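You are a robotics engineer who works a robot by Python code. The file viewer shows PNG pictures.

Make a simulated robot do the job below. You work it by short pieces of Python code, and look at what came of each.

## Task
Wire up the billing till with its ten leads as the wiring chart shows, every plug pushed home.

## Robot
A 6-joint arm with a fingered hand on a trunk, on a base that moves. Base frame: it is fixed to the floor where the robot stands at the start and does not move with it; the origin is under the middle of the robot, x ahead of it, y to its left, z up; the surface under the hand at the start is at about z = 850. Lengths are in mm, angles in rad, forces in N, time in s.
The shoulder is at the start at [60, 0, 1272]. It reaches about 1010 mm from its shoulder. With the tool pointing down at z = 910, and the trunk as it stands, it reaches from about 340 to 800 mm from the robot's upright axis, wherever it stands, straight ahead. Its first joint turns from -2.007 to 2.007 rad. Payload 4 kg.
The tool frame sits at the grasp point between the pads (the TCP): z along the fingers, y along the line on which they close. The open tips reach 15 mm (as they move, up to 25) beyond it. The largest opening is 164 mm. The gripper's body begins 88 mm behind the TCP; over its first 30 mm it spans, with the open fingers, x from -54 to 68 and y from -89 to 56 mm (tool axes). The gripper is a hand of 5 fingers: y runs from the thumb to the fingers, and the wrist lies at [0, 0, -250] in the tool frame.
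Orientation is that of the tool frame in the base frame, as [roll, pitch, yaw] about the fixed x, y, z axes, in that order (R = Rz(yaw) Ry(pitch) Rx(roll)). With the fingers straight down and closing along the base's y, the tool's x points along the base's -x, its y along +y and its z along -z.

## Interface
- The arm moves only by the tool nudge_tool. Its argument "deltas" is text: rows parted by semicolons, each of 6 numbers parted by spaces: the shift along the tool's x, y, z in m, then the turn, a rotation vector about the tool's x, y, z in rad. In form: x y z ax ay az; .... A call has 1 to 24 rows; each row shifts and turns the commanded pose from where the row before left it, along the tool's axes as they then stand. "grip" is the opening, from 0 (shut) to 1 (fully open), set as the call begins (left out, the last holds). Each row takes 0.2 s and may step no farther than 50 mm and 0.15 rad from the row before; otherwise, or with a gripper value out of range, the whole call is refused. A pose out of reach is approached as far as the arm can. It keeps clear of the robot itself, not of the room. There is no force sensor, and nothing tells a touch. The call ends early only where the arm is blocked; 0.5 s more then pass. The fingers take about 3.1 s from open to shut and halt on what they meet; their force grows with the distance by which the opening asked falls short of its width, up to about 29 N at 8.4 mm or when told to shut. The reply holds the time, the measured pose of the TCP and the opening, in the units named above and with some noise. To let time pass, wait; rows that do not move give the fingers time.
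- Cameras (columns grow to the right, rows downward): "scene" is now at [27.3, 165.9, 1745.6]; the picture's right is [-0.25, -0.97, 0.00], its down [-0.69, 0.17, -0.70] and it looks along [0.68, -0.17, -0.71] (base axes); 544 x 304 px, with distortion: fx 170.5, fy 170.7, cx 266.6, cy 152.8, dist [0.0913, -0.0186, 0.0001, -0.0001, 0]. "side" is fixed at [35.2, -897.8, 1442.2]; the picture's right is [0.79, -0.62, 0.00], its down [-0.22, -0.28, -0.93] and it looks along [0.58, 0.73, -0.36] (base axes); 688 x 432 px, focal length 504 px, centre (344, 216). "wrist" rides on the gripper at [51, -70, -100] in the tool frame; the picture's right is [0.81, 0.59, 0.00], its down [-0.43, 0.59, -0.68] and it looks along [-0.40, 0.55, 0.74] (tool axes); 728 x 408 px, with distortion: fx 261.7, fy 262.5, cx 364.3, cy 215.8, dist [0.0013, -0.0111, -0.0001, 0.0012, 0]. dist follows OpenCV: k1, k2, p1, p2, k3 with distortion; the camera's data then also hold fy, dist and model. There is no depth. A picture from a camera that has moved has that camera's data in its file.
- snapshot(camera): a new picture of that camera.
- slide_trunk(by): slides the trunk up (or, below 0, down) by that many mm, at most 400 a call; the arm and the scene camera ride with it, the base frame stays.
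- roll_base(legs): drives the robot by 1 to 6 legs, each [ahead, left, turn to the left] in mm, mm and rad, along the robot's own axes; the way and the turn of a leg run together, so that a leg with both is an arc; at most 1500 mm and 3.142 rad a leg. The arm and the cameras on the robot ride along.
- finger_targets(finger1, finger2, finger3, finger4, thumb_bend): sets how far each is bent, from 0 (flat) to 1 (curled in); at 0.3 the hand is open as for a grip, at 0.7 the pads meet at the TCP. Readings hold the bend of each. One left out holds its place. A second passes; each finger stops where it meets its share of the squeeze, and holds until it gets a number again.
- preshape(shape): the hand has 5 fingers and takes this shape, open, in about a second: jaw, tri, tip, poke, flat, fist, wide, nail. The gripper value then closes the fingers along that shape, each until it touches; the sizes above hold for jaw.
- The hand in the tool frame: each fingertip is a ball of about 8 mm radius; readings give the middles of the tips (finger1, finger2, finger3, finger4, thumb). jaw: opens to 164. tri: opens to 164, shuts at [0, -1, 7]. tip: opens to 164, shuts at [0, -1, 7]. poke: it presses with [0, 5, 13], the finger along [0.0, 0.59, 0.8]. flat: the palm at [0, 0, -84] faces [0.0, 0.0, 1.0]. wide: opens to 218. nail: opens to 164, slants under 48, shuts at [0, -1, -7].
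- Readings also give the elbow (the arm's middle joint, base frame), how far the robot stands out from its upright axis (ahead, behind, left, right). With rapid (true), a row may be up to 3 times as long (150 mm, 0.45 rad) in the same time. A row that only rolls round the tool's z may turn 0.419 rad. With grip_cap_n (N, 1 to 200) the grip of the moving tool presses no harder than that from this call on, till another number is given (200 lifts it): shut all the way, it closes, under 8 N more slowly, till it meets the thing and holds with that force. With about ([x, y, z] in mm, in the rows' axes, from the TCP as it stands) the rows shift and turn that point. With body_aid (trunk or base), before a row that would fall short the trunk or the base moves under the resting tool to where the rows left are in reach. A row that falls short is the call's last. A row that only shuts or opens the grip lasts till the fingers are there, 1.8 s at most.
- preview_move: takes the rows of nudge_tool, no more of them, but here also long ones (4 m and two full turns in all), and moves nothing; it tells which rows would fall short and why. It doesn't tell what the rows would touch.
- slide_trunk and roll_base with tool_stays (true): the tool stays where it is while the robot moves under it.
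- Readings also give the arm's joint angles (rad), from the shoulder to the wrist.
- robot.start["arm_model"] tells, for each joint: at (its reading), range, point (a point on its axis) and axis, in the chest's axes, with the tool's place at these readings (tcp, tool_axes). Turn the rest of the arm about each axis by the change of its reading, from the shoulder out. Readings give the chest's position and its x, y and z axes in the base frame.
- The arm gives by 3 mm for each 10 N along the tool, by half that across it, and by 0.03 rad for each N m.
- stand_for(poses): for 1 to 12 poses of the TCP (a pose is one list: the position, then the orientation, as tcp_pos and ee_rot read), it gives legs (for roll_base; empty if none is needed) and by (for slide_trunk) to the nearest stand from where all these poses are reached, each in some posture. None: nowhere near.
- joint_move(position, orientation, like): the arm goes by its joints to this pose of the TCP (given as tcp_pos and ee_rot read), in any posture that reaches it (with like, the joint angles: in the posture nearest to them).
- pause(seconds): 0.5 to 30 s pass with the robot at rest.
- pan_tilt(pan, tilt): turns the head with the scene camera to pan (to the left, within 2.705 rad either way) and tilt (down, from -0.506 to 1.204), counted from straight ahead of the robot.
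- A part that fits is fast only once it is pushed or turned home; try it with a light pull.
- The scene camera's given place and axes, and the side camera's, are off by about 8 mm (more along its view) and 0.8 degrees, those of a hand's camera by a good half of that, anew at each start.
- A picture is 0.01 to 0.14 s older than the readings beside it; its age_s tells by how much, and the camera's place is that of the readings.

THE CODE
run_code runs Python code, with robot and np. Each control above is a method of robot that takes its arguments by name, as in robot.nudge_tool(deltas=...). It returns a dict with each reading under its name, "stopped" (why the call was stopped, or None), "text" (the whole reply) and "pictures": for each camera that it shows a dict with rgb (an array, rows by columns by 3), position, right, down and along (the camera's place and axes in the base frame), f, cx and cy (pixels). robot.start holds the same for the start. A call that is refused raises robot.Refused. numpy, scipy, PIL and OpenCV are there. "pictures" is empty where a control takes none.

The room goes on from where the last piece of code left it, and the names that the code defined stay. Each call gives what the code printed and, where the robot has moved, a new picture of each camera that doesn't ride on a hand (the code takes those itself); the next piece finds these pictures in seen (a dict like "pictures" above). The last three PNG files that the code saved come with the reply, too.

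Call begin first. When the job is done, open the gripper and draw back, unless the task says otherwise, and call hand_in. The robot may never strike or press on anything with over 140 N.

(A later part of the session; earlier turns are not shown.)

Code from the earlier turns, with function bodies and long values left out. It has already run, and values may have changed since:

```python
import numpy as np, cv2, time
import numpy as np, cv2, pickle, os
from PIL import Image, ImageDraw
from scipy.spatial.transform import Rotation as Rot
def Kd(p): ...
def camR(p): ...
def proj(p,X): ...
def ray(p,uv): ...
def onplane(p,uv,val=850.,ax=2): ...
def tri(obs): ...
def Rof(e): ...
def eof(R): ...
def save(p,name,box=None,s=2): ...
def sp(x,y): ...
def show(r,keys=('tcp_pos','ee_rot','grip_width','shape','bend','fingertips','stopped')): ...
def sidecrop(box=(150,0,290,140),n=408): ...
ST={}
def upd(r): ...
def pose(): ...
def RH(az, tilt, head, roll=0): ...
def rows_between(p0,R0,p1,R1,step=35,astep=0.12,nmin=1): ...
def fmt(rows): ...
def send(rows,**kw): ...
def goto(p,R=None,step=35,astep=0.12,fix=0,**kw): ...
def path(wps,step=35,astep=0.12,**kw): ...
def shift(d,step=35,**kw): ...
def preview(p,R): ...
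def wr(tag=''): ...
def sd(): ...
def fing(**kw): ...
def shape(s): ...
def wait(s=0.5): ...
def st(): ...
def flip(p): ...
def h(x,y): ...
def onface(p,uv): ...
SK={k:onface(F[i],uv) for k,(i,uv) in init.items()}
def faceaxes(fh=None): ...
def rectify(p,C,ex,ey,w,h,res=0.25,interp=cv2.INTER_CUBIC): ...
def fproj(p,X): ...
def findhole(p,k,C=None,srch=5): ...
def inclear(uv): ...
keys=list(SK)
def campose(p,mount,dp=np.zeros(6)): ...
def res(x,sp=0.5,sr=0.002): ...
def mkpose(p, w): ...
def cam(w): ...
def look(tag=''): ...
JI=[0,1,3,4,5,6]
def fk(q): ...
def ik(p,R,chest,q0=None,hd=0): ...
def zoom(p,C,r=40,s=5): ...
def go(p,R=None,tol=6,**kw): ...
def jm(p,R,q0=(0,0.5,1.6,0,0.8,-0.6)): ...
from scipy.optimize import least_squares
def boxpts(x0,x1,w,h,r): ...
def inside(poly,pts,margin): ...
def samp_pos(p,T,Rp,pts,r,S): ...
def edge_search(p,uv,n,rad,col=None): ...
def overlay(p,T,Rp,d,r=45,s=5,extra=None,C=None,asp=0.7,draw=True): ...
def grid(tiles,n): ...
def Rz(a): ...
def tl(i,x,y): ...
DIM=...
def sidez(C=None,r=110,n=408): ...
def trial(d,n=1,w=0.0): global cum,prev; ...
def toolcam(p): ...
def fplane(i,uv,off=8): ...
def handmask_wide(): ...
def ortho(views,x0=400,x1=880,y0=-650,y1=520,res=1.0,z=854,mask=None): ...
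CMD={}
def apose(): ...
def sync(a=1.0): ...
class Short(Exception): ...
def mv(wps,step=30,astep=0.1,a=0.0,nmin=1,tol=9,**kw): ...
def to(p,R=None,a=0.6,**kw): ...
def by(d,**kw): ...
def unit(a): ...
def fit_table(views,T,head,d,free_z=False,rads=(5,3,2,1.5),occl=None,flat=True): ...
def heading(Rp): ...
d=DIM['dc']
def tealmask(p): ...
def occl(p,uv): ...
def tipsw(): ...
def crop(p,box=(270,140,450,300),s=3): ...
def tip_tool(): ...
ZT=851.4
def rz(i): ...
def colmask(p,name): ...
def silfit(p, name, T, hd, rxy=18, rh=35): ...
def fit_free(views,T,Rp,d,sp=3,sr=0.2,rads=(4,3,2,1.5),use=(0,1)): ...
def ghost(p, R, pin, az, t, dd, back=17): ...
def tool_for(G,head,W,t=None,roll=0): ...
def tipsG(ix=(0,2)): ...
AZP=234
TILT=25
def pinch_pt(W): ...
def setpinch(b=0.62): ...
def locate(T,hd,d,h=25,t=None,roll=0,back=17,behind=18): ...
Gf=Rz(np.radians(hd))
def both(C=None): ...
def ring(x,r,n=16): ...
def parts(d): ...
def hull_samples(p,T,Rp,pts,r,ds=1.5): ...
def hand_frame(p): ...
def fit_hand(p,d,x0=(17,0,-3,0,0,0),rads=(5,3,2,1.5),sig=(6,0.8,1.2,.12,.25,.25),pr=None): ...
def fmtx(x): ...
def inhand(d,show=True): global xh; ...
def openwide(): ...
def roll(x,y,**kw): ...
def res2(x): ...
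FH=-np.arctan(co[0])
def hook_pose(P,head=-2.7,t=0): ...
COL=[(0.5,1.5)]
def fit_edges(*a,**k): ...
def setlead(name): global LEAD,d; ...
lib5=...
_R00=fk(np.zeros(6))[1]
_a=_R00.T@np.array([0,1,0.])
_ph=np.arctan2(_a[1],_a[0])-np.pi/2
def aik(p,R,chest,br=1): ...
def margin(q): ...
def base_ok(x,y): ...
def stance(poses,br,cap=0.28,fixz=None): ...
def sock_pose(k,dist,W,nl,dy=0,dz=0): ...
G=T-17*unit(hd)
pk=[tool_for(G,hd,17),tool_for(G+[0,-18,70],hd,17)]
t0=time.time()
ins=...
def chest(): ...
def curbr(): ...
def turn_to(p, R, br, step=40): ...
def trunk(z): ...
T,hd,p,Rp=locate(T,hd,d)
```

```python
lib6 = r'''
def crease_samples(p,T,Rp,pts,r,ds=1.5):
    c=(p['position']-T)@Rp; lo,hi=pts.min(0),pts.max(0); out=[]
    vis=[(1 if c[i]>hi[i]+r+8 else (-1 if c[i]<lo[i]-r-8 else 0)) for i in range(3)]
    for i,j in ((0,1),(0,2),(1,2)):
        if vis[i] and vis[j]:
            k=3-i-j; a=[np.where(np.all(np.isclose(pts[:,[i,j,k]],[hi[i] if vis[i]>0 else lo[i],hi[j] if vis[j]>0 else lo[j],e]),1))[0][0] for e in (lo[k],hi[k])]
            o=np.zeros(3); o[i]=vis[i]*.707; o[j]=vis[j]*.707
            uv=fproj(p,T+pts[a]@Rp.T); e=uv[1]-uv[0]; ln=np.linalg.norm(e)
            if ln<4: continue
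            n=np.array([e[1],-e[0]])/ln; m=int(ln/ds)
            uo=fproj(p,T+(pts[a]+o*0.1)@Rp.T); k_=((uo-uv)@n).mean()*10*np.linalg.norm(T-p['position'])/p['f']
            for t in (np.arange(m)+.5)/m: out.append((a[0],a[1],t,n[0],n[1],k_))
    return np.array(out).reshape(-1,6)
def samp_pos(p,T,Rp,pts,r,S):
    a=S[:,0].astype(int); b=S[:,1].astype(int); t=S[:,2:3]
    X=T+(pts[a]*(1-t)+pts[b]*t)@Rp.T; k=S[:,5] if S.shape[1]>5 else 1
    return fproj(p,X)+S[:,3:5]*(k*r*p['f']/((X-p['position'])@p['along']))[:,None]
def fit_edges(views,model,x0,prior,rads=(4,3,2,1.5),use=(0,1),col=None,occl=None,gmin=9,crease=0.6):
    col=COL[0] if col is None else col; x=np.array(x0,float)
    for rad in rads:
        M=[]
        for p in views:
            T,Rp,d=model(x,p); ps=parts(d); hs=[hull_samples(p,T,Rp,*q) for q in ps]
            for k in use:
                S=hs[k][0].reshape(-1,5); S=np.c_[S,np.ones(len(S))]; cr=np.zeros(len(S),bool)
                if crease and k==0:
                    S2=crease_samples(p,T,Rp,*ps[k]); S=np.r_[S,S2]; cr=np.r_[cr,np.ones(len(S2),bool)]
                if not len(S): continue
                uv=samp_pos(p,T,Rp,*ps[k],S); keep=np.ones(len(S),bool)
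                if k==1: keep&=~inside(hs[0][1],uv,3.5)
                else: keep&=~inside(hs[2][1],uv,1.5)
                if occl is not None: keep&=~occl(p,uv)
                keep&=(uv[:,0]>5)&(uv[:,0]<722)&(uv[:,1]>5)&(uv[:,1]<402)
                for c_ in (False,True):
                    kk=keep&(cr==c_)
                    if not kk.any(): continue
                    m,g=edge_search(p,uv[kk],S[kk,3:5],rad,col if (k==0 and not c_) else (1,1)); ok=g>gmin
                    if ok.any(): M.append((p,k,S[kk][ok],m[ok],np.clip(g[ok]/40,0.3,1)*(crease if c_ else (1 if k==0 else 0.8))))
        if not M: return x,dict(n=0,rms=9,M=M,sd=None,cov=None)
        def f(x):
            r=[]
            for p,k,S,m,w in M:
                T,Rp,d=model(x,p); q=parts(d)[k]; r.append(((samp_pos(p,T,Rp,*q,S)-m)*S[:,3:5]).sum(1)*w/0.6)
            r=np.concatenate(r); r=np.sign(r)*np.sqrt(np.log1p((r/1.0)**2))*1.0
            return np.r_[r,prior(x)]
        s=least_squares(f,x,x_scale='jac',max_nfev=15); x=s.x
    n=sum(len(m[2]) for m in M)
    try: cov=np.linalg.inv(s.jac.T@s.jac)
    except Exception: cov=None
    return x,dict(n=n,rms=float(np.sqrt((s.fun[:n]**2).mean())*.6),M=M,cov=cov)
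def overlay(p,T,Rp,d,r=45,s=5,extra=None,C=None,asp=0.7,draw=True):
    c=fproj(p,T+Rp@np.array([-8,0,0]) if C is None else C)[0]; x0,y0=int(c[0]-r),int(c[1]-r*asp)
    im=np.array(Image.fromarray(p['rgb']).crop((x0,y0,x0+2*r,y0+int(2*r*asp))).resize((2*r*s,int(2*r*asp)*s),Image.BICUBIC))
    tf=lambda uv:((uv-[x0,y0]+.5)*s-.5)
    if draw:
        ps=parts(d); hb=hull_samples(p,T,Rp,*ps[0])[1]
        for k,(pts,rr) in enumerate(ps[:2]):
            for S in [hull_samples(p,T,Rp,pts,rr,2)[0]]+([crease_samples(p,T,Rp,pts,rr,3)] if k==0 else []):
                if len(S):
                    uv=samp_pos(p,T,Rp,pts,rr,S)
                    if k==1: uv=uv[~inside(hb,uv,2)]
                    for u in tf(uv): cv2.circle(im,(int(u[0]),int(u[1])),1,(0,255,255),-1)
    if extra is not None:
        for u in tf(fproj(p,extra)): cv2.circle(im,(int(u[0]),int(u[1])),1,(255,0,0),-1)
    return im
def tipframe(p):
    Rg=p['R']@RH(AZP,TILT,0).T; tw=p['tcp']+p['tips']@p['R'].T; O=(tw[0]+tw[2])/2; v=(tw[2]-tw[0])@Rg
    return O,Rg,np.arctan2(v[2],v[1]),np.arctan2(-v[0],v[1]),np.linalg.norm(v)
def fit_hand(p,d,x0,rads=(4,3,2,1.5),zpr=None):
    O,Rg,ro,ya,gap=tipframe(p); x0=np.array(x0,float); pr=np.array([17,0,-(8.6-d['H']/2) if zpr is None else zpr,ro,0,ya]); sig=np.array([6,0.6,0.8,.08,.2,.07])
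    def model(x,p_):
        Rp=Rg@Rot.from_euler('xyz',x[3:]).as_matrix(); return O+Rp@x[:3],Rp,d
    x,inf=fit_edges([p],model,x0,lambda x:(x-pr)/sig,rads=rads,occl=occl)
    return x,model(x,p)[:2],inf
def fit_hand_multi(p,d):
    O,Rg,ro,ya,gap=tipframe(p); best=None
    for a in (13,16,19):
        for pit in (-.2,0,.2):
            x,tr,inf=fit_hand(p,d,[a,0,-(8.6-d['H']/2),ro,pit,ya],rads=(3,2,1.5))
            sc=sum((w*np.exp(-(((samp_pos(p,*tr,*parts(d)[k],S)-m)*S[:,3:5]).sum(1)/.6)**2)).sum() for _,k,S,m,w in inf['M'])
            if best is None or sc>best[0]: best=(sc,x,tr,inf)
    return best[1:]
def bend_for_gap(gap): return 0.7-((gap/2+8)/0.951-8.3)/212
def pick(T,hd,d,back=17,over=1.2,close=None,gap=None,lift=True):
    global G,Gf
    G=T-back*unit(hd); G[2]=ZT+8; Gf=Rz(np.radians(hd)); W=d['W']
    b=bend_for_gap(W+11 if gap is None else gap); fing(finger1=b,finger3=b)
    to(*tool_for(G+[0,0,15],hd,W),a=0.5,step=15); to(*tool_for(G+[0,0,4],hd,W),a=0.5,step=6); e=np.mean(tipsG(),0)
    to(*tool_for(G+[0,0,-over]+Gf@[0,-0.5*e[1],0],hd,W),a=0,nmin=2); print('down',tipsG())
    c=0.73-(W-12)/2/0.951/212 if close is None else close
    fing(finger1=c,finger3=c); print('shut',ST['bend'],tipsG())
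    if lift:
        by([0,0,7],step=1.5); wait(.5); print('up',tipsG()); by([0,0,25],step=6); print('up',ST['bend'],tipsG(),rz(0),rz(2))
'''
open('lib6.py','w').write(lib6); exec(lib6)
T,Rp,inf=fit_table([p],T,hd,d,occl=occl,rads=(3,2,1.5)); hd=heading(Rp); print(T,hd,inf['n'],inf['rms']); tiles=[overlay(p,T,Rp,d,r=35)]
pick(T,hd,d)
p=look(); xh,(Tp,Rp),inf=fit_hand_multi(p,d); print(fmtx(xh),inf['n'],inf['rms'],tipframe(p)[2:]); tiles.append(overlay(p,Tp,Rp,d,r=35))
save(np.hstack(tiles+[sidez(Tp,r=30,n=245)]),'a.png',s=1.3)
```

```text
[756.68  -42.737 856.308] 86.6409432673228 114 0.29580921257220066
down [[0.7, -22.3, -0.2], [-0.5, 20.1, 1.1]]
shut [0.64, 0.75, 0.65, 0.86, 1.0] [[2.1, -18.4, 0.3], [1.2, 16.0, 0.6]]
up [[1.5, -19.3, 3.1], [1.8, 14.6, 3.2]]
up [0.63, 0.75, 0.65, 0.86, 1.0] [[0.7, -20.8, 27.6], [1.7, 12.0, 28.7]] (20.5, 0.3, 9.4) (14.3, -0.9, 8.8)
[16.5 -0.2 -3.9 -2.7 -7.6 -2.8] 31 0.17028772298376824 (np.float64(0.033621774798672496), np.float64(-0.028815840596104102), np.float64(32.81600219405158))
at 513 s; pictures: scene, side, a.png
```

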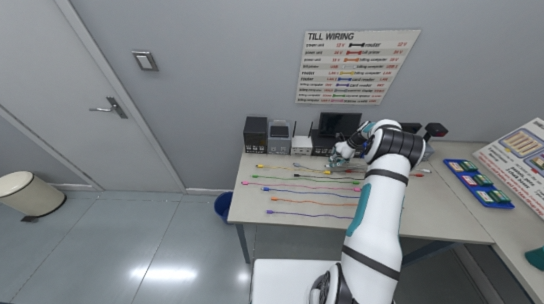

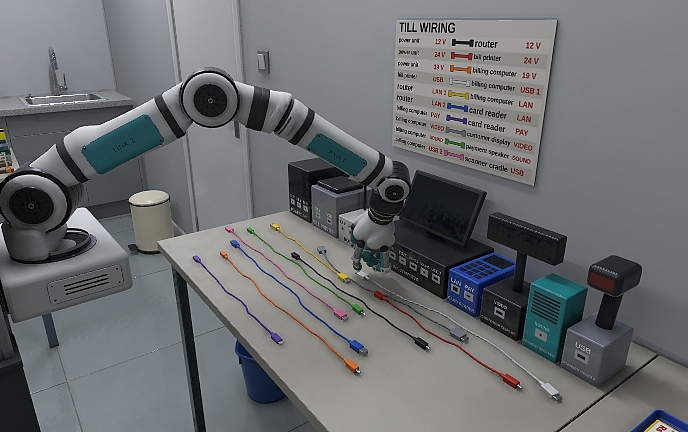

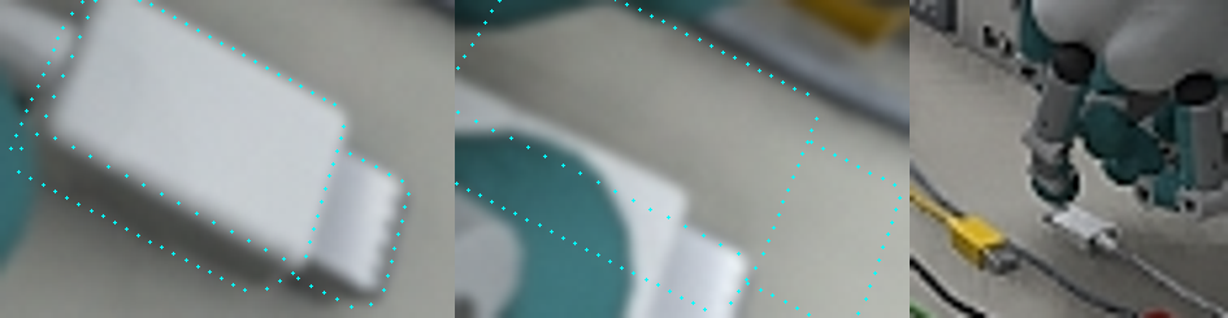

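```python
def gapnow(): t=tip_tool(); return float(np.linalg.norm(t[0]-t[2]))
def pick(T,hd,d,back=17,over=1.0,close=None,gap=None,lift=True):
    global G,Gf
    G=T-back*unit(hd); G[2]=ZT+8; Gf=Rz(np.radians(hd)); W=d['W']
    b=bend_for_gap(W+9 if gap is None else gap); fing(finger1=b,finger3=b)
    to(*tool_for(G+[0,0,15],hd,W),a=0.5,step=15); to(*tool_for(G+[0,0,4],hd,W),a=0.5,step=6); e=np.mean(tipsG(),0)
    to(*tool_for(G+[0,0,-over]+Gf@[0,-0.5*e[1],0],hd,W),a=0,nmin=2); print('down',tipsG(),round(gapnow(),1))
    c=0.73-(W-12)/2/0.951/212 if close is None else close
    for k in range(5):
        fing(finger1=c,finger3=c); print(' shut',ST['bend'],tipsG(),round(gapnow(),1))
        if gapnow()<W+13.5: break
        if k>0: by([0,0,0.8])
    if lift:
        by([0,0,7],step=1.5); wait(.5); print(' up',tipsG(),round(gapnow(),1)); by([0,0,25],step=6); print(' up',ST['bend'],tipsG(),rz(0),rz(2),round(gapnow(),1))
fing(finger1=0.61,finger3=0.61)
DIM['usb'].update(L=26.5,W=16.3,H=9.5,nl=8.5)
T,hd,p,Rp=locate(T,hd,d); tiles=[overlay(p,T,Rp,d,r=35)]
pick(T,hd,d)
p=look(); xh,(Tp,Rp),inf=fit_hand_multi(p,d); print(fmtx(xh),inf['n'],inf['rms'],tipframe(p)[2:]); tiles.append(overlay(p,Tp,Rp,d,r=35))
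save(np.hstack(tiles+[sidez(Tp,r=30,n=245)]),'a.png',s=1.3)
```

```text
fit [757.1 -41.7 856.2] 89.4 119 0.33
down [[-2.5, -19.3, -0.2], [-2.0, 22.1, 1.2]] 41.5
 shut [0.64, 0.75, 0.63, 0.86, 1.0] [[1.1, -16.7, 1.0], [1.4, 20.1, 2.7]] 36.8
 shut [0.65, 0.75, 0.65, 0.86, 1.0] [[1.1, -14.0, 0.8], [0.6, 16.2, 2.3]] 30.2
 shut [0.66, 0.75, 0.66, 0.86, 1.0] [[1.6, -13.9, 0.4], [1.1, 14.2, 0.3]] 28.1
 up [[2.8, -13.2, 5.6], [2.2, 15.4, 5.4]] 28.6
 up [0.66, 0.75, 0.66, 0.86, 1.0] [[2.3, -13.6, 31.9], [1.7, 15.0, 31.6]] (14.1, -2.2, 8.9) (14.8, 1.6, 8.9) 28.6
[17.3 -0.1 -4.2  0.3  9.5  6.3] 61 0.26773527205086617 (np.float64(-0.010851288927203698), np.float64(0.023267377951387568), np.float64(28.601573383294845))
at 526 s; pictures: scene, side, a.png
```

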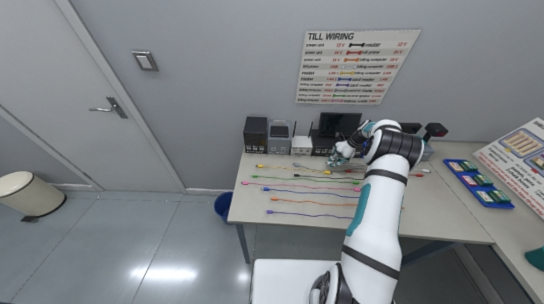

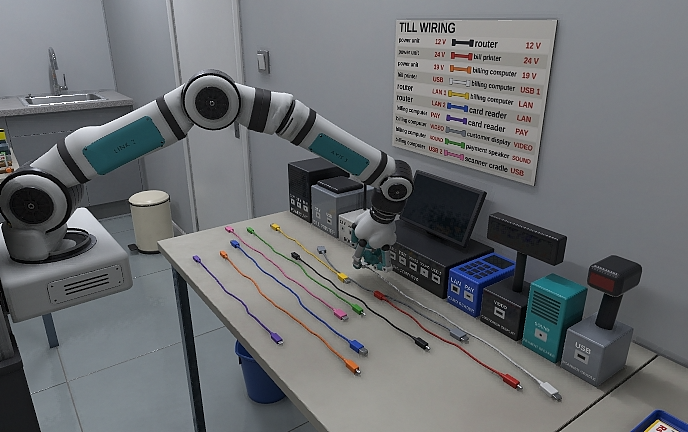

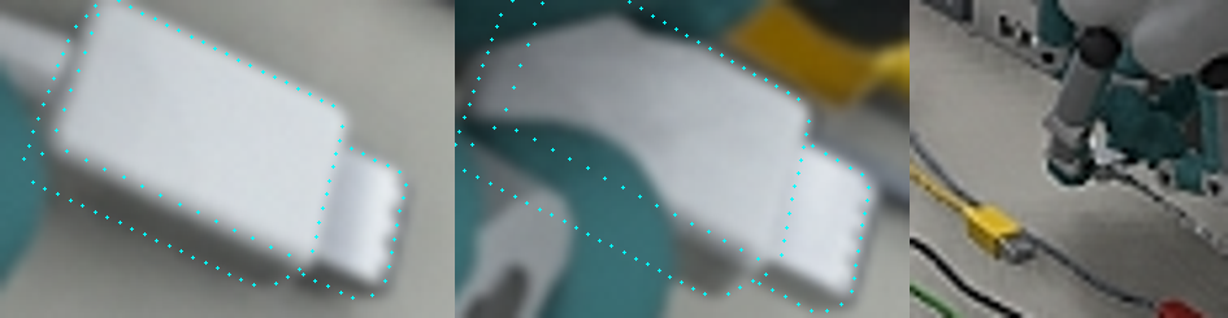

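```python
sc=robot.snapshot(camera='scene')['pictures']['scene']; print('leg foot',onplane(sc,[(247,259)],0).round(0),'leg',tri([(sc,(238,240)),(sd(),(186,330))]))
def gpose(x,y,z,h): return tool_for([x,y,z],h,d['W'])
def margins(wps,br): return [round(float(margin(aik(p_,R_,chest(),br))),2) for p_,R_ in wps]
wps=[gpose(748,-40,925,88),gpose(730,60,945,84),gpose(720,206,945,68)]; print(margins(wps,2))
mv(wps,step=14,astep=0.07,a=0.6)
def inhand(show=True,multi=False):
    global xh
    p=look()
    xh,(Tp,Rp),inf=fit_hand_multi(p,d) if multi else fit_hand(p,d,xh,rads=(3,2,1.5))
    tip=Tp+Rp@[d['nl'],0,0]; tf=tipframe(p)
    print('inhand',fmtx(xh),'n',inf['n'],round(inf['rms'],2),'tip(tool)',((tip-p['tcp'])@p['R']).round(1),'rpy',Rot.from_matrix(Rp).as_euler('xyz',degrees=True).round(1),'tips roll,yaw,gap',np.degrees(tf[2:4]).round(1),round(tf[4],1))
    if show: tiles.append(overlay(p,Tp,Rp,d,r=35,s=5))
    return p,Tp,Rp
tiles=[]; p,Tp,Rp=inhand(); save(np.hstack(tiles+[sidez(Tp,r=30,n=245)]),'a.png',s=1.3)
```

```text
leg foot [[482. 468.   0.]] leg (array([468.892, 475.831, 531.755]), [np.float64(2.876198674846039), np.float64(4.949013825727531)])
[0.19, 0.34, 0.44]
inhand [15.6 -0.3 -4.5 -2.8  3.7  5.8] n 54 0.25 tip(tool) [-11.  -11.9  24.4] rpy [-2.8  3.9 73.8] tips roll,yaw,gap [-1.   2.2] 28.2
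at 531 s; pictures: scene, side, a.png
```

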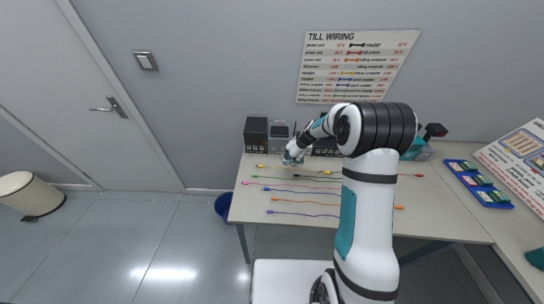

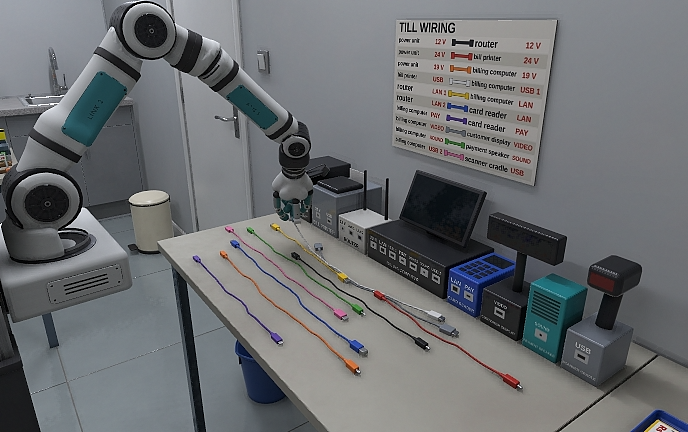

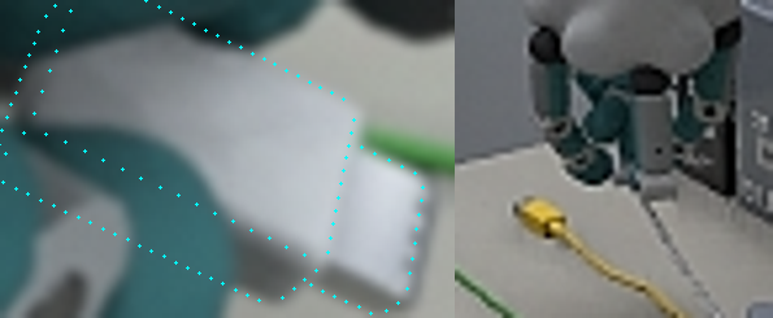

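```python
def roll(x,y,stay=False):
    bx,by_,bh=ST['robot x, y, heading']; dv=Rz(-bh)@np.array([x-bx,y-by_,0]); kw=dict(tool_stays=True) if stay else {}
    r=upd(robot.roll_base(legs=[[float(dv[0]),float(dv[1]),float(-bh)]],**kw)); wait(0.5); sync()
    print('base',ST['robot x, y, heading'],'tcp',ST['tcp_pos'],'q',ST['joint angles'],[l for l in r['text'].split('\n') if ':' not in l]); return r
roll(85,500,True)
wps=[gpose(735,206,940,20)]; print(margins(wps,2)); mv(wps,step=14,astep=0.07,a=0.6)
roll(105,650,True); roll(205,745,True)
p,Tp,Rp=inhand(); print(margins([sock_pose('prnUSB',40,17,9,dz=10),sock_pose('prnUSB',-9,17,9)],2))
save(p,'a.png',s=1.3)
```

```text
base [91.7, 509.1, -0.006] tcp [718.3, 207.7, 951.3] q [0.635, 0.855, 0.0, 1.25, 0.456, 1.192, 1.735] []
[0.47]
base [103.1, 647.6, -0.001] tcp [736.7, 206.7, 949.4] q [0.787, 0.89, 0.0, 1.194, 0.501, 0.925, 2.351] []
base [205.9, 742.2, 0.003] tcp [738.6, 207.9, 949.3] q [0.995, 0.929, 0.0, 1.124, 0.497, 1.04, 2.176] []
inhand [15.5  0.4 -3.4 -5.9  8.5  5.8] n 9 0.32 tip(tool) [-12.2 -10.3  21.7] rpy [-6.   8.5 26.2] tips roll,yaw,gap [-6.2  7.1] 13.3
[0.39, 0.27]
at 551 s; pictures: scene, side, a.png
```

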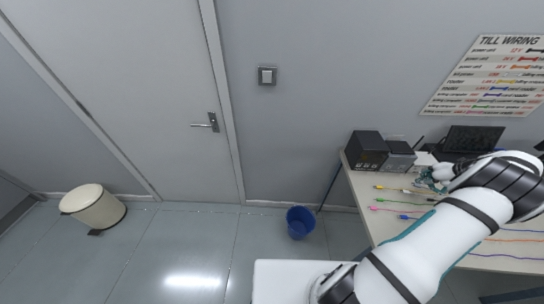

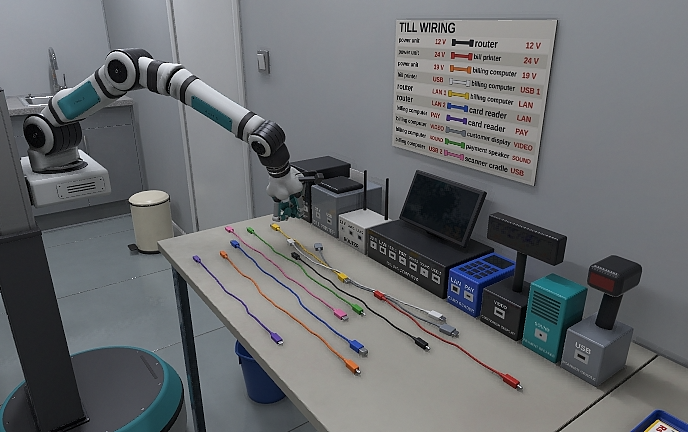

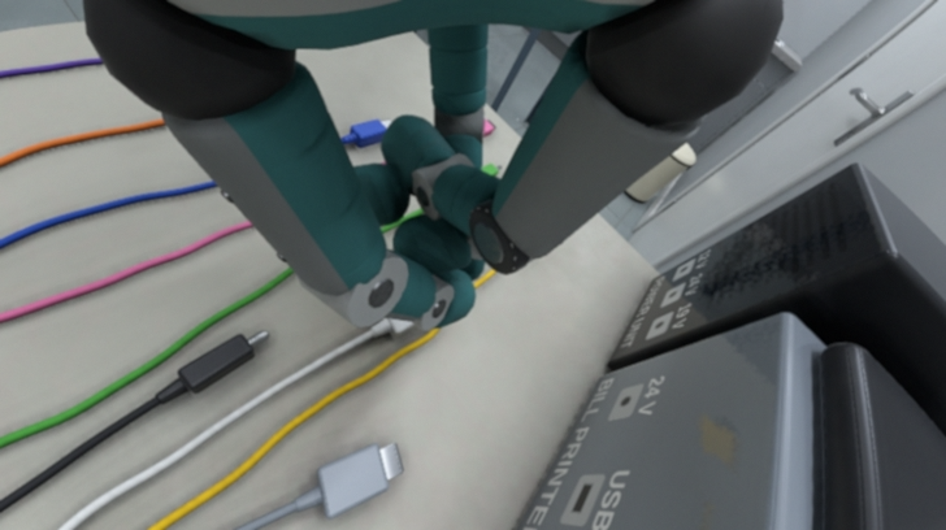

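```python
fing(finger1=0.61,finger3=0.61)
roll(100,640,True); roll(85,420,True)
to(*gpose(712,150,915,80)); p=look()
def topview(views,C,r=90,res=0.4,z=None):
    z=ZT+5 if z is None else z; out=[]
    for p in views:
        im=rectify(p,[C[0],C[1],z],np.array([0,-1.,0]),np.array([-1.,0,0]),2*r,2*r,res)[0].copy()
        for x in range(int(np.ceil((C[0]-r)/20)*20),int(C[0]+r),20):
            cv2.putText(im,str(x),(0,int((C[0]+r-x)/res)+4),0,0.35,(255,0,0))
            for y in range(int(np.ceil((C[1]-r)/20)*20),int(C[1]+r),20): cv2.circle(im,(int((C[1]+r-y)/res),int((C[0]+r-x)/res)),1,(255,0,0),-1)
        for y in range(int(np.ceil((C[1]-r)/20)*20),int(C[1]+r),20): cv2.putText(im,str(y),(int((C[1]+r-y)/res)-10,im.shape[0]-3),0,0.35,(255,0,0))
        out.append(im)
    return np.hstack(out)
save(topview([p],[730,210]),'a.png',s=1.3)
```

```text
base [100.5, 642.3, 0.004] tcp [738.4, 209.8, 947.4] q [0.775, 0.892, 0.0, 1.194, 0.501, 0.92, 2.361] []
base [78.9, 420.8, -0.008] tcp [738.7, 210.3, 947.3] q [0.457, 0.59, 0.0, 1.724, 0.578, 0.592, 2.513] []
at 565 s; pictures: scene, side, a.png
```

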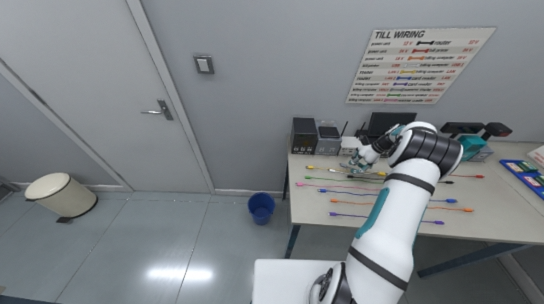

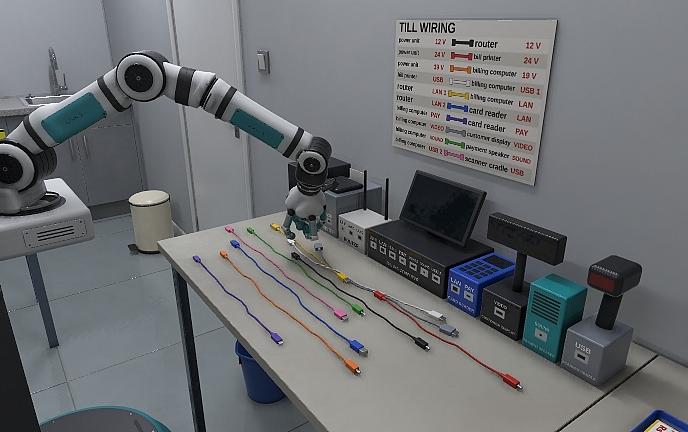

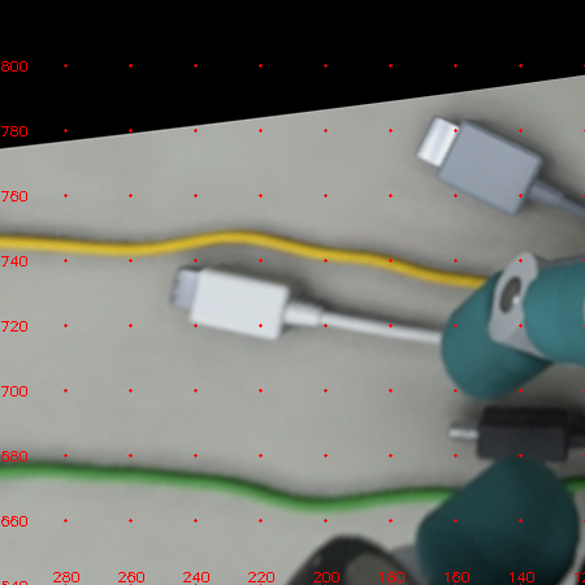

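```python
def tip_pose(i,P,h):
    R=RH(AZP,TILT,h); return np.array(P,float)-R@tip_tool()[i],R
fing(finger1=0.6,finger3=0.55)
to(*tip_pose(0,[732,196,ZT+30],80)); to(*tip_pose(0,[732,196,ZT+8.5],80),step=8,a=0); by([24,0,0],step=6); by([-5,0,30])
fing(finger1=0.61,finger3=0.61)
T,hd,p,Rp=locate(np.array([728,238,856.]),81,d)
save(np.hstack([topview([p],[735,240],r=70),overlay(p,T,Rp,d,r=50)]),'a.png',s=1.3)
```

```text
fit [730.  238.3 856.2] 77.7 106 0.33
at 572 s; pictures: scene, side, a.png
```

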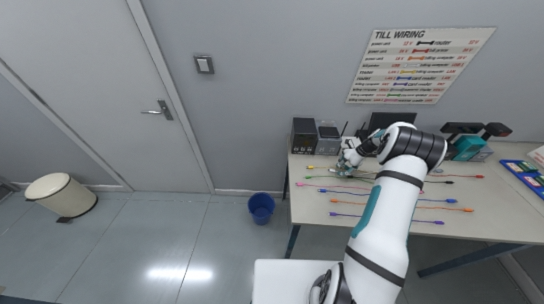

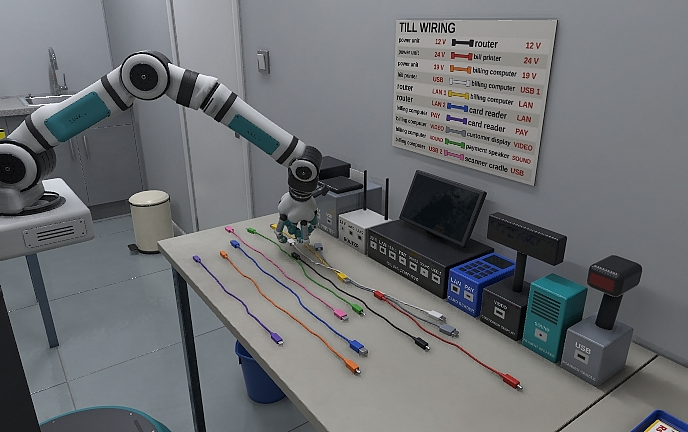

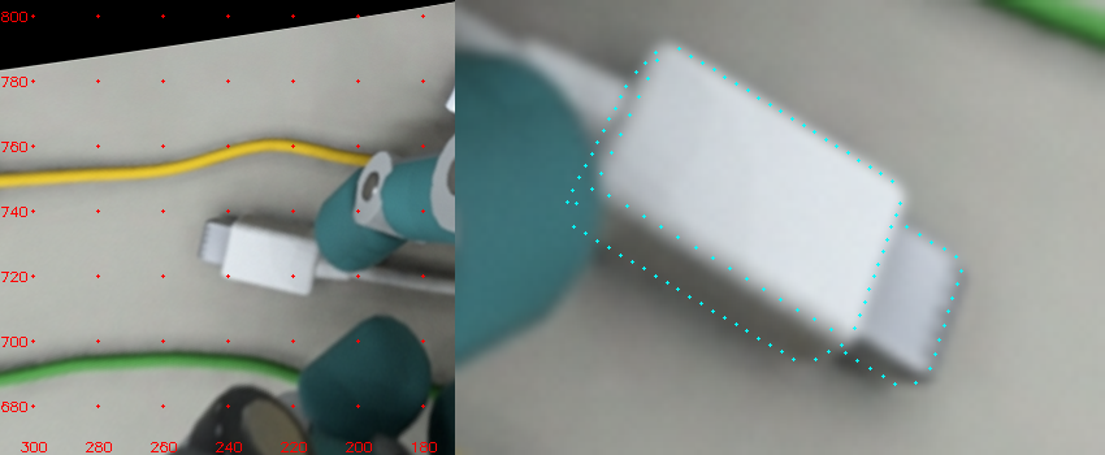

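```python
def cordline(p,name,C,h,half=14,wid=8):
    m=colmask(p,name); ys,xs=np.where(m); P=onplane(p,np.c_[xs,ys],ZT+2.3); u=unit(h); v=unit(h+90); D=P-np.r_[C[:2],ZT+2.3]
    k=(abs(D@u)<half)&(abs(D@v)<wid); co=np.polyfit(D[k]@u,D[k]@v,1)
    return np.r_[C[:2],ZT+2.3]+v*co[1],h+np.degrees(np.arctan(co[0])),int(k.sum())
Pc,hc,n=cordline(p,'green',[694,258],90); print(Pc,hc,n)
pick(T,hd,d); tiles=[]; p,Tp,Rp=inhand(multi=True)
def pinchw():
    a,Ra=apose(); t=a+tip_tool()@Ra.T; return (t[0]+t[2])/2
def move_pinch(Gt,h=None,**kw):
    t=tip_tool(); c=(t[0]+t[2])/2; R=CMD['R'] if h is None else RH(AZP,TILT,h); return to(np.array(Gt,float)-R@c,R,**kw)
G=np.r_[Pc[:2],ZT+8]; Gf=Rz(np.radians(hc)); ya=np.degrees(tipframe(p)[3])
move_pinch(G+[0,0,14],hc-ya,step=12); move_pinch(G+[0,0,7],a=0.5); print(tipsG()); p,Tp,Rp=inhand()
for z in (3,0,-3):
    move_pinch(G+[0,0,z],a=0); print(z,tipsG(),round(gapnow(),1),rz(0),rz(2))
p,Tp,Rp=inhand(multi=True)
by([0,0,12],step=4); print(tipsG(),round(gapnow(),1)); p,Tp,Rp=inhand(multi=True)
save(np.hstack(tiles),'a.png',s=1)
```

```text
[692.522 258.    853.7  ] 90.03336518423272 124
down [[-2.7, -19.9, 0.4], [-2.1, 21.5, 0.3]] 41.5
 shut [0.64, 0.75, 0.67, 0.86, 1.0] [[0.5, -15.9, 2.6], [2.4, 12.2, 2.5]] 28.1
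 up [[-0.1, -19.7, 3.1], [0.0, 8.3, 2.7]] 28.0
 up [0.63, 0.75, 0.67, 0.86, 1.0] [[0.5, -18.3, 27.7], [0.3, 10.2, 27.2]] (20.0, -0.8, 9.6) (10.5, -2.6, 10.0) 28.5
inhand [19.9  0.1 -4.4 -4.1 11.5  3. ] n 75 0.3 tip(tool) [ -5.4 -14.2  30.3] rpy [-4.1 11.7 80.9] tips roll,yaw,gap [-1.   0.2] 28.5
[[0.6, -13.4, 6.6], [0.7, 15.2, 6.1]]
inhand [19.3 -0.2 -4.3 -5.7  8.1  1.8] n 77 0.25 tip(tool) [ -5.2 -15.4  28.6] rpy [-5.8  8.3 91.3] tips roll,yaw,gap [-1.   0.2] 28.5
3 [[0.2, -14.7, 5.1], [1.9, 13.3, 4.1]] 28.1 (19.4, -0.6, 9.0) (10.3, -1.4, 10.5)
0 [[-0.2, -14.6, 2.8], [-0.0, 13.3, 1.5]] 28.0 (19.0, -1.5, 9.3) (10.5, -1.8, 10.4)
-3 [[-0.0, -14.7, 1.4], [1.0, 12.3, 1.0]] 27.1 (18.5, -2.1, 9.8) (9.3, -0.2, 10.4)
inhand [18.8  0.1 -4.  -6.9 -2.7 -1.2] n 77 0.25 tip(tool) [ -7.3 -19.8  24.1] rpy [-7.3 -2.4 88.3] tips roll,yaw,gap [-0.6 -1.8] 27.1
[[-2.2, -13.2, 9.2], [-2.5, 8.7, 9.0]] 21.9
inhand [ 18.1   0.2  -3.6 -15.9   6.4  11.1] n 43 0.34 tip(tool) [ -7.7 -12.8  25.2] rpy [-16.    6.6 100.6] tips roll,yaw,gap [-0.4  1.4] 21.9
at 585 s; pictures: scene, side, a.png
```

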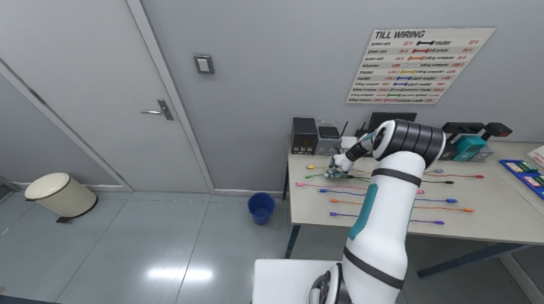

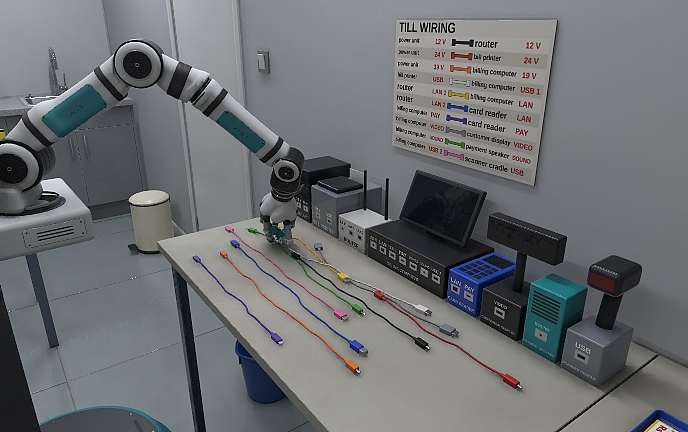

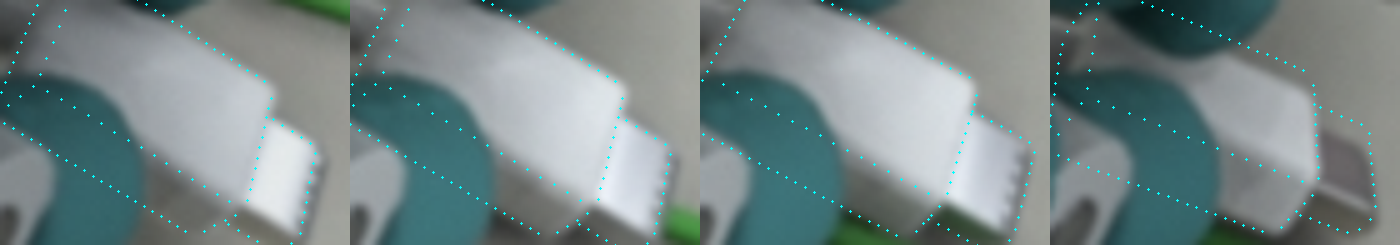

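```python
fing(finger1=0.6,finger3=0.6); by([0,0,90]); 
def allrz(tag=''): print(tag,ST['time'],ST['shape'],ST['bend'],[rz(i) for i in range(5)])
openwide(); shape('nail'); by([0,0,0],grip=30/164); wait(2); allrz('nail')
fing(finger4=1.0,finger3=0.4); allrz(); wait(1); allrz(); wait(1); allrz('parked')
for k in range(4):
    by([0,0,0.5 if k%2 else -0.5],**(dict(grip=16/164) if k==0 else {})); allrz('take')
```

```text
nail 598.4 nail [0.0, 0.68, 0.69, 0.0, 0.57] [(118.5, 1.2, -11.5), (23.8, -0.3, -6.9), (22.5, 0.5, -7.2), (116.4, 0.3, -9.0), (23.1, 0.8, -7.5)]
 599.7 fingers [0.0, 0.68, 0.44, 0.37, 0.56] [(118.5, 1.2, -11.5), (23.8, -0.3, -6.9), (61.7, -0.2, 4.5), (71.8, -0.8, 15.1), (23.1, 0.8, -7.5)]
 600.7 fingers [0.0, 0.68, 0.4, 0.64, 0.54] [(118.5, 1.2, -11.5), (23.8, -0.3, -6.9), (68.4, 0.5, 6.8), (17.5, 0.7, 9.2), (23.1, 0.8, -7.5)]
parked 601.7 fingers [0.0, 0.68, 0.4, 0.88, 0.54] [(118.5, 1.2, -11.5), (23.8, -0.3, -6.9), (68.4, 0.5, 6.8), (-19.4, 0.1, -21.5), (23.1, 0.8, -7.5)]
take 604.0 nail [0.0, 0.74, 0.72, 0.03, 0.61] [(117.9, 0.9, -10.1), (11.7, 0.5, -8.9), (17.4, 0.5, -9.1), (116.6, -0.4, -10.3), (13.1, 0.5, -10.0)]
take 604.4 nail [0.0, 0.72, 0.72, 0.0, 0.6] [(119.0, -0.6, -11.0), (15.9, 0.9, -7.7), (16.2, 0.2, -6.9), (118.9, -1.2, -10.7), (17.3, 0.3, -7.4)]
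take 604.7 nail [0.0, 0.72, 0.72, 0.0, 0.6] [(119.0, -0.6, -11.0), (15.9, 0.9, -7.7), (16.2, 0.2, -6.9), (118.9, -1.2, -10.7), (17.3, 0.3, -7.4)]
take 605.0 nail [0.0, 0.72, 0.72, 0.0, 0.6] [(119.0, -0.6, -11.0), (15.9, 0.9, -7.7), (16.2, 0.2, -6.9), (118.3, -0.9, -10.2), (17.3, 0.3, -7.4)]
at 605 s; pictures: scene, side
```

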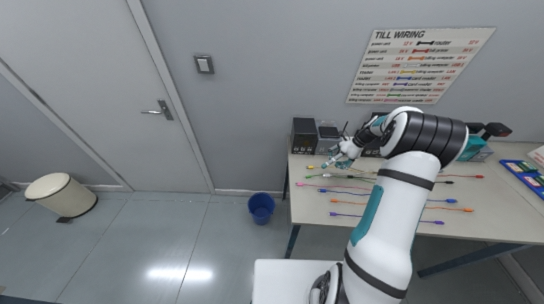

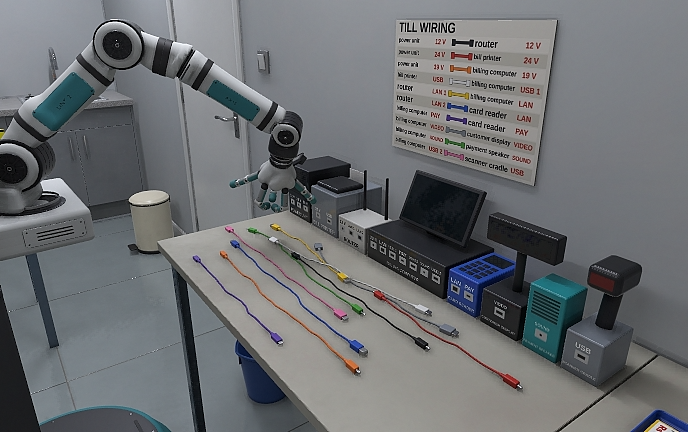

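```python
def trace(i,n=5,**kw):
    t0=ST['time']; out=[(0,rz(i))]; fing(**kw); out.append((round(ST['time']-t0,1),rz(i)))
    for k in range(n): wait(.5); out.append((round(ST['time']-t0,1),rz(i)))
    print(kw,[(t,r[0],r[2]) for t,r in out],ST['bend'][i])
def nailopen(g=46): shape('nail'); by([0,0,0.3],grip=g/164); wait(1.5)
nailopen(); fing(finger3=0.3,thumb_bend=0.4); trace(1,finger2=0.8)
nailopen(); fing(finger3=0.3,thumb_bend=0.4); trace(1,finger2=0.9)
nailopen(); fing(finger3=0.3,finger2=0.3); trace(4,thumb_bend=0.8)
shape('poke'); fing(thumb_bend=0.4); wait(1); trace(0,finger1=0.45); trace(2,finger3=0.62); fing(finger3=0.3); trace(1,finger2=0.2); trace(3,finger4=0.78)
```

```text
{'finger2': 0.8} [(0, 30.8, -8.4), (1.3, 7.1, -2.8), (1.8, -2.9, -6.0), (2.3, -8.6, -9.0), (2.8, -8.6, -9.0), (3.3, -8.6, -9.0), (3.8, -8.6, -9.0)] 0.8
{'finger2': 0.9} [(0, 30.4, -7.4), (1.3, 2.5, -11.7), (1.8, -10.3, -20.9), (2.3, -17.6, -26.5), (2.8, -17.6, -26.5), (3.3, -17.6, -26.5), (3.8, -17.6, -26.5)] 0.9
{'thumb_bend': 0.8} [(0, 30.2, -7.1), (1.3, -6.5, -4.4), (1.8, -8.6, -5.6), (2.3, -8.6, -5.6), (2.8, -8.6, -5.6), (3.3, -8.6, -5.6), (3.8, -8.6, -5.6)] 0.81
{'finger1': 0.45} [(0, 27.5, -31.4), (1.3, 31.7, -15.3), (1.8, 37.0, -7.2), (2.3, 44.4, -1.6), (2.8, 50.5, 3.1), (3.3, 59.0, 6.3), (3.8, 57.9, 6.1)] 0.45
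{'finger3': 0.62} [(0, 28.1, -31.5), (1.3, 7.2, -26.2), (1.8, 7.0, -17.5), (2.3, 11.0, -10.2), (2.8, 14.6, -0.9), (3.3, 21.0, 3.5), (3.8, 23.5, 6.4)] 0.62
{'finger2': 0.2} [(0, 27.2, -32.8), (1.3, 42.9, -13.5), (1.8, 49.5, -7.5), (2.3, 56.6, -3.2), (2.8, 65.8, 0.9), (3.3, 73.7, 3.9), (3.8, 83.1, 3.9)] 0.34
{'finger4': 0.78} [(0, 27.2, -31.3), (1.3, 5.2, -26.4), (1.8, -5.7, -25.9), (2.3, -13.4, -25.1), (2.8, -12.5, -17.2), (3.3, -8.8, -9.2), (3.9, -4.9, -5.3)] 0.78
at 655 s; pictures: scene, side
```

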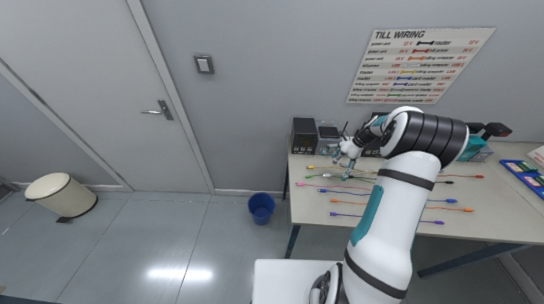

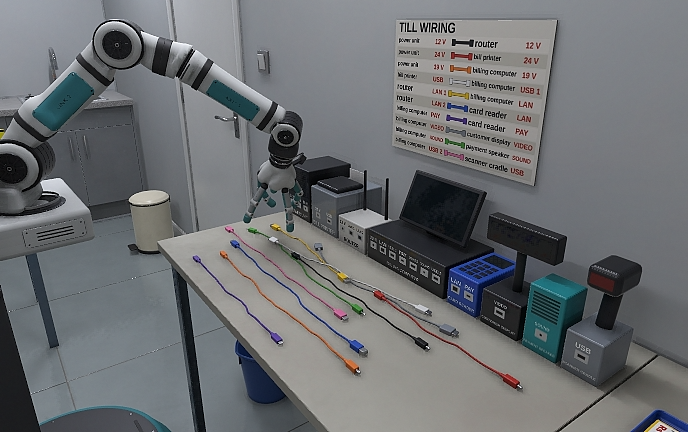

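```python
def setpoke(tuck4=True):
    shape('poke'); wait(.5); fing(thumb_bend=1.0); wait(1.0)
    if tuck4: fing(finger4=0.88); wait(2.5)
setpoke(); allrz()
to(*gpose(692,215,905,90)); p=look()
save(np.hstack([topview([p],[700,260],r=70),p['rgb'][58:,200:600]]),'a.png',s=1.3)
```

```text
662.5 fingers [0.75, 0.76, 0.76, 0.87, 1.0] [(27.9, 0.6, -31.5), (27.6, 0.4, -32.4), (27.8, -0.0, -31.8), (-15.8, -0.3, -22.5), (-28.1, 0.1, -41.2)]
at 663 s; pictures: scene, side, a.png
```

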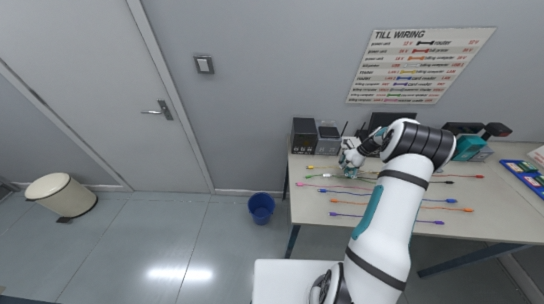

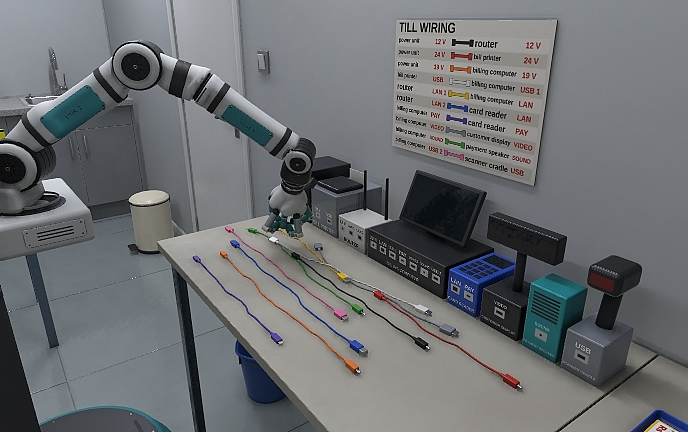

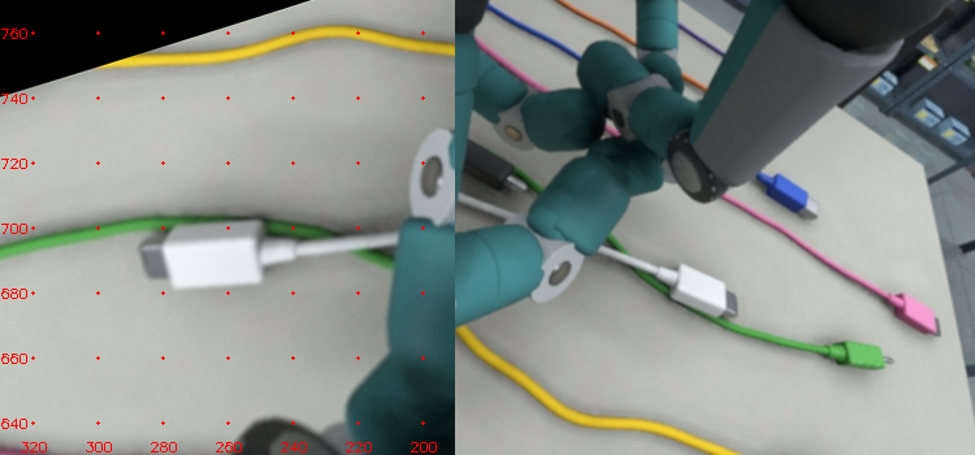

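```python
by([0,0,25]); fing(finger1=0.6,finger3=0.5); wait(3); allrz()
to(*tip_pose(0,[684,302,ZT+30],90)); to(*tip_pose(0,[684,302,ZT+8.5],90),step=8,a=0); by([40,-8,0],step=6); by([-5,0,35])
to(*gpose(692,215,915,90)); setpoke(); p=look()
save(np.hstack([topview([p],[700,260],r=70),p['rgb'][58:,200:600]]),'a.png',s=1.3)
t0=ST['time']; fing(finger1=0.52,finger3=0.52); print(ST['time']-t0,rz(0),rz(2))
for k in range(3): wait(.5); print(round(ST['time']-t0,1),rz(0),rz(2))
wait(1); setpoke()
t0=ST['time']; fing(finger1=0.48,finger3=0.48); print(ST['time']-t0,rz(0),rz(2))
for k in range(3): wait(.5); print(round(ST['time']-t0,1),rz(0),rz(2))
wait(1)
```

```text
668.3 fingers [0.81, 0.76, 0.5, 0.83, 1.0] [(9.9, -2.1, -24.7), (27.6, 0.4, -32.4), (49.2, -0.0, 6.4), (-10.8, -3.9, -14.8), (-27.6, -0.5, -40.3)]
OFF [-0.3 -1.   9.2] []
Traceback (most recent call last):
  File "code60", line 3, in <module>
    to(*tip_pose(0,[684,302,ZT+30],90)); to(*tip_pose(0,[684,302,ZT+8.5],90),step=8,a=0); by([40,-8,0],step=6); by([-5,0,35])
    ~~^^^^^^^^^^^^^^^^^^^^^^^^^^^^^^^^^
Short
at 670 s; pictures: scene, side
```

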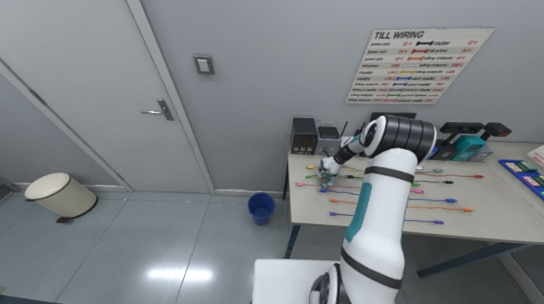

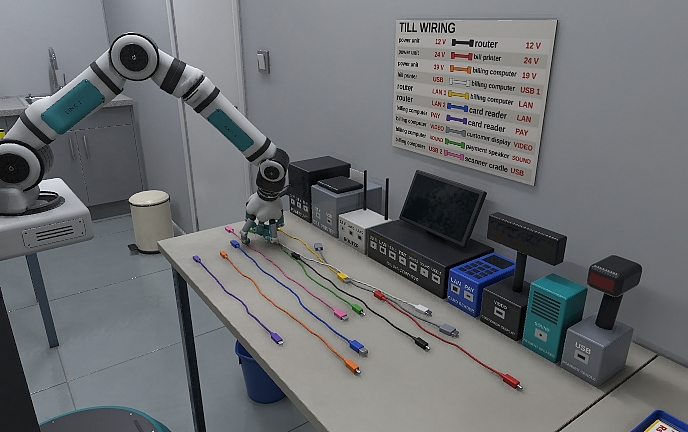

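```python
by([0,0,70])
def setpoke():
    shape('poke'); wait(.5); fing(thumb_bend=1.0); wait(1.0)
    assert all(abs(rz(i)[0]-27.5)<4 and abs(rz(i)[2]+31.5)<4 for i in range(4)) and rz(4)[2]<-35,[rz(i) for i in range(5)]
def settle(n=8):
    for k in range(n):
        a=tip_tool(); wait(.5)
        if abs(tip_tool()-a).max()<1.2: break
def tip_pose(i,P,h,t=None):
    assert tip_tool()[i][2]>3 and tip_tool()[i][2]>tip_tool()[:,2].max()-3,tip_tool()
    R=RH(AZP,TILT if t is None else t,h); return np.array(P,float)-R@tip_tool()[i],R
setpoke()
t0=ST['time']; fing(finger1=0.52); print(ST['time']-t0,rz(0))
for k in range(4): wait(.5); print(round(ST['time']-t0,1),rz(0))
fing(finger1=0.62); settle(); allrz()
to(*gpose(692,215,915,90)); p=look()
save(np.hstack([topview([p],[700,260],r=70),p['rgb'][58:,200:600]]),'a.png',s=1.3)
```

```text
1.2999999999999545 (21.6, -0.2, -17.5)
1.8 (26.0, -0.2, -10.0)
2.3 (32.1, -0.2, -2.6)
2.8 (39.2, -0.3, 2.5)
3.3 (44.8, 0.7, 7.4)
 680.2 fingers [0.62, 0.76, 0.75, 0.75, 1.0] [(25.5, 0.2, 5.8), (27.6, 0.4, -32.4), (27.5, 0.4, -32.2), (27.5, -0.4, -32.5), (-28.1, -0.4, -40.7)]
OFF [-4.6 -0.8 -9. ] []
Traceback (most recent call last):
  File "code61", line 17, in <module>
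    to(*gpose(692,215,915,90)); p=look()
    ~~^^^^^^^^^^^^^^^^^^^^^^^^
Short
at 682 s; pictures: scene, side
```

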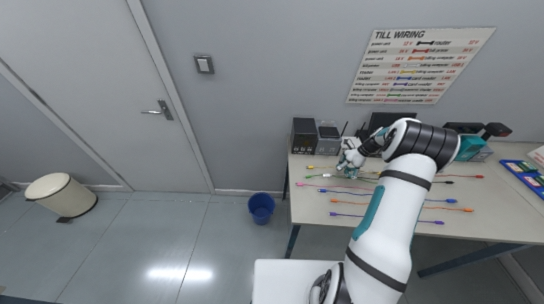

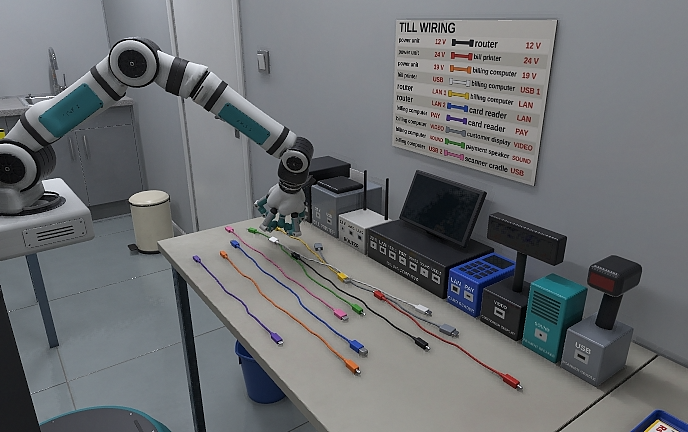

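```python
to(*gpose(692,215,915,90)); p=look(); im0=topview([p],[700,260],r=70)
Pc,hc,n=cordline(p,'green',[697,305],97); print(Pc,hc)
P=Pc+[-13,0,0]
to(*tip_pose(0,[P[0],P[1],ZT+30],90,20)); to(*tip_pose(0,[P[0],P[1],ZT+8.5],90,20),step=8,a=0); by([42,-8,0],step=6); by([-5,0,35])
to(*gpose(692,215,915,90)); p=look()
save(np.hstack([im0,topview([p],[700,260],r=70)]),'a.png',s=1.3)
```

```text
[697.055 305.007 853.7  ] 100.87749235176948
at 689 s; pictures: scene, side, a.png
```

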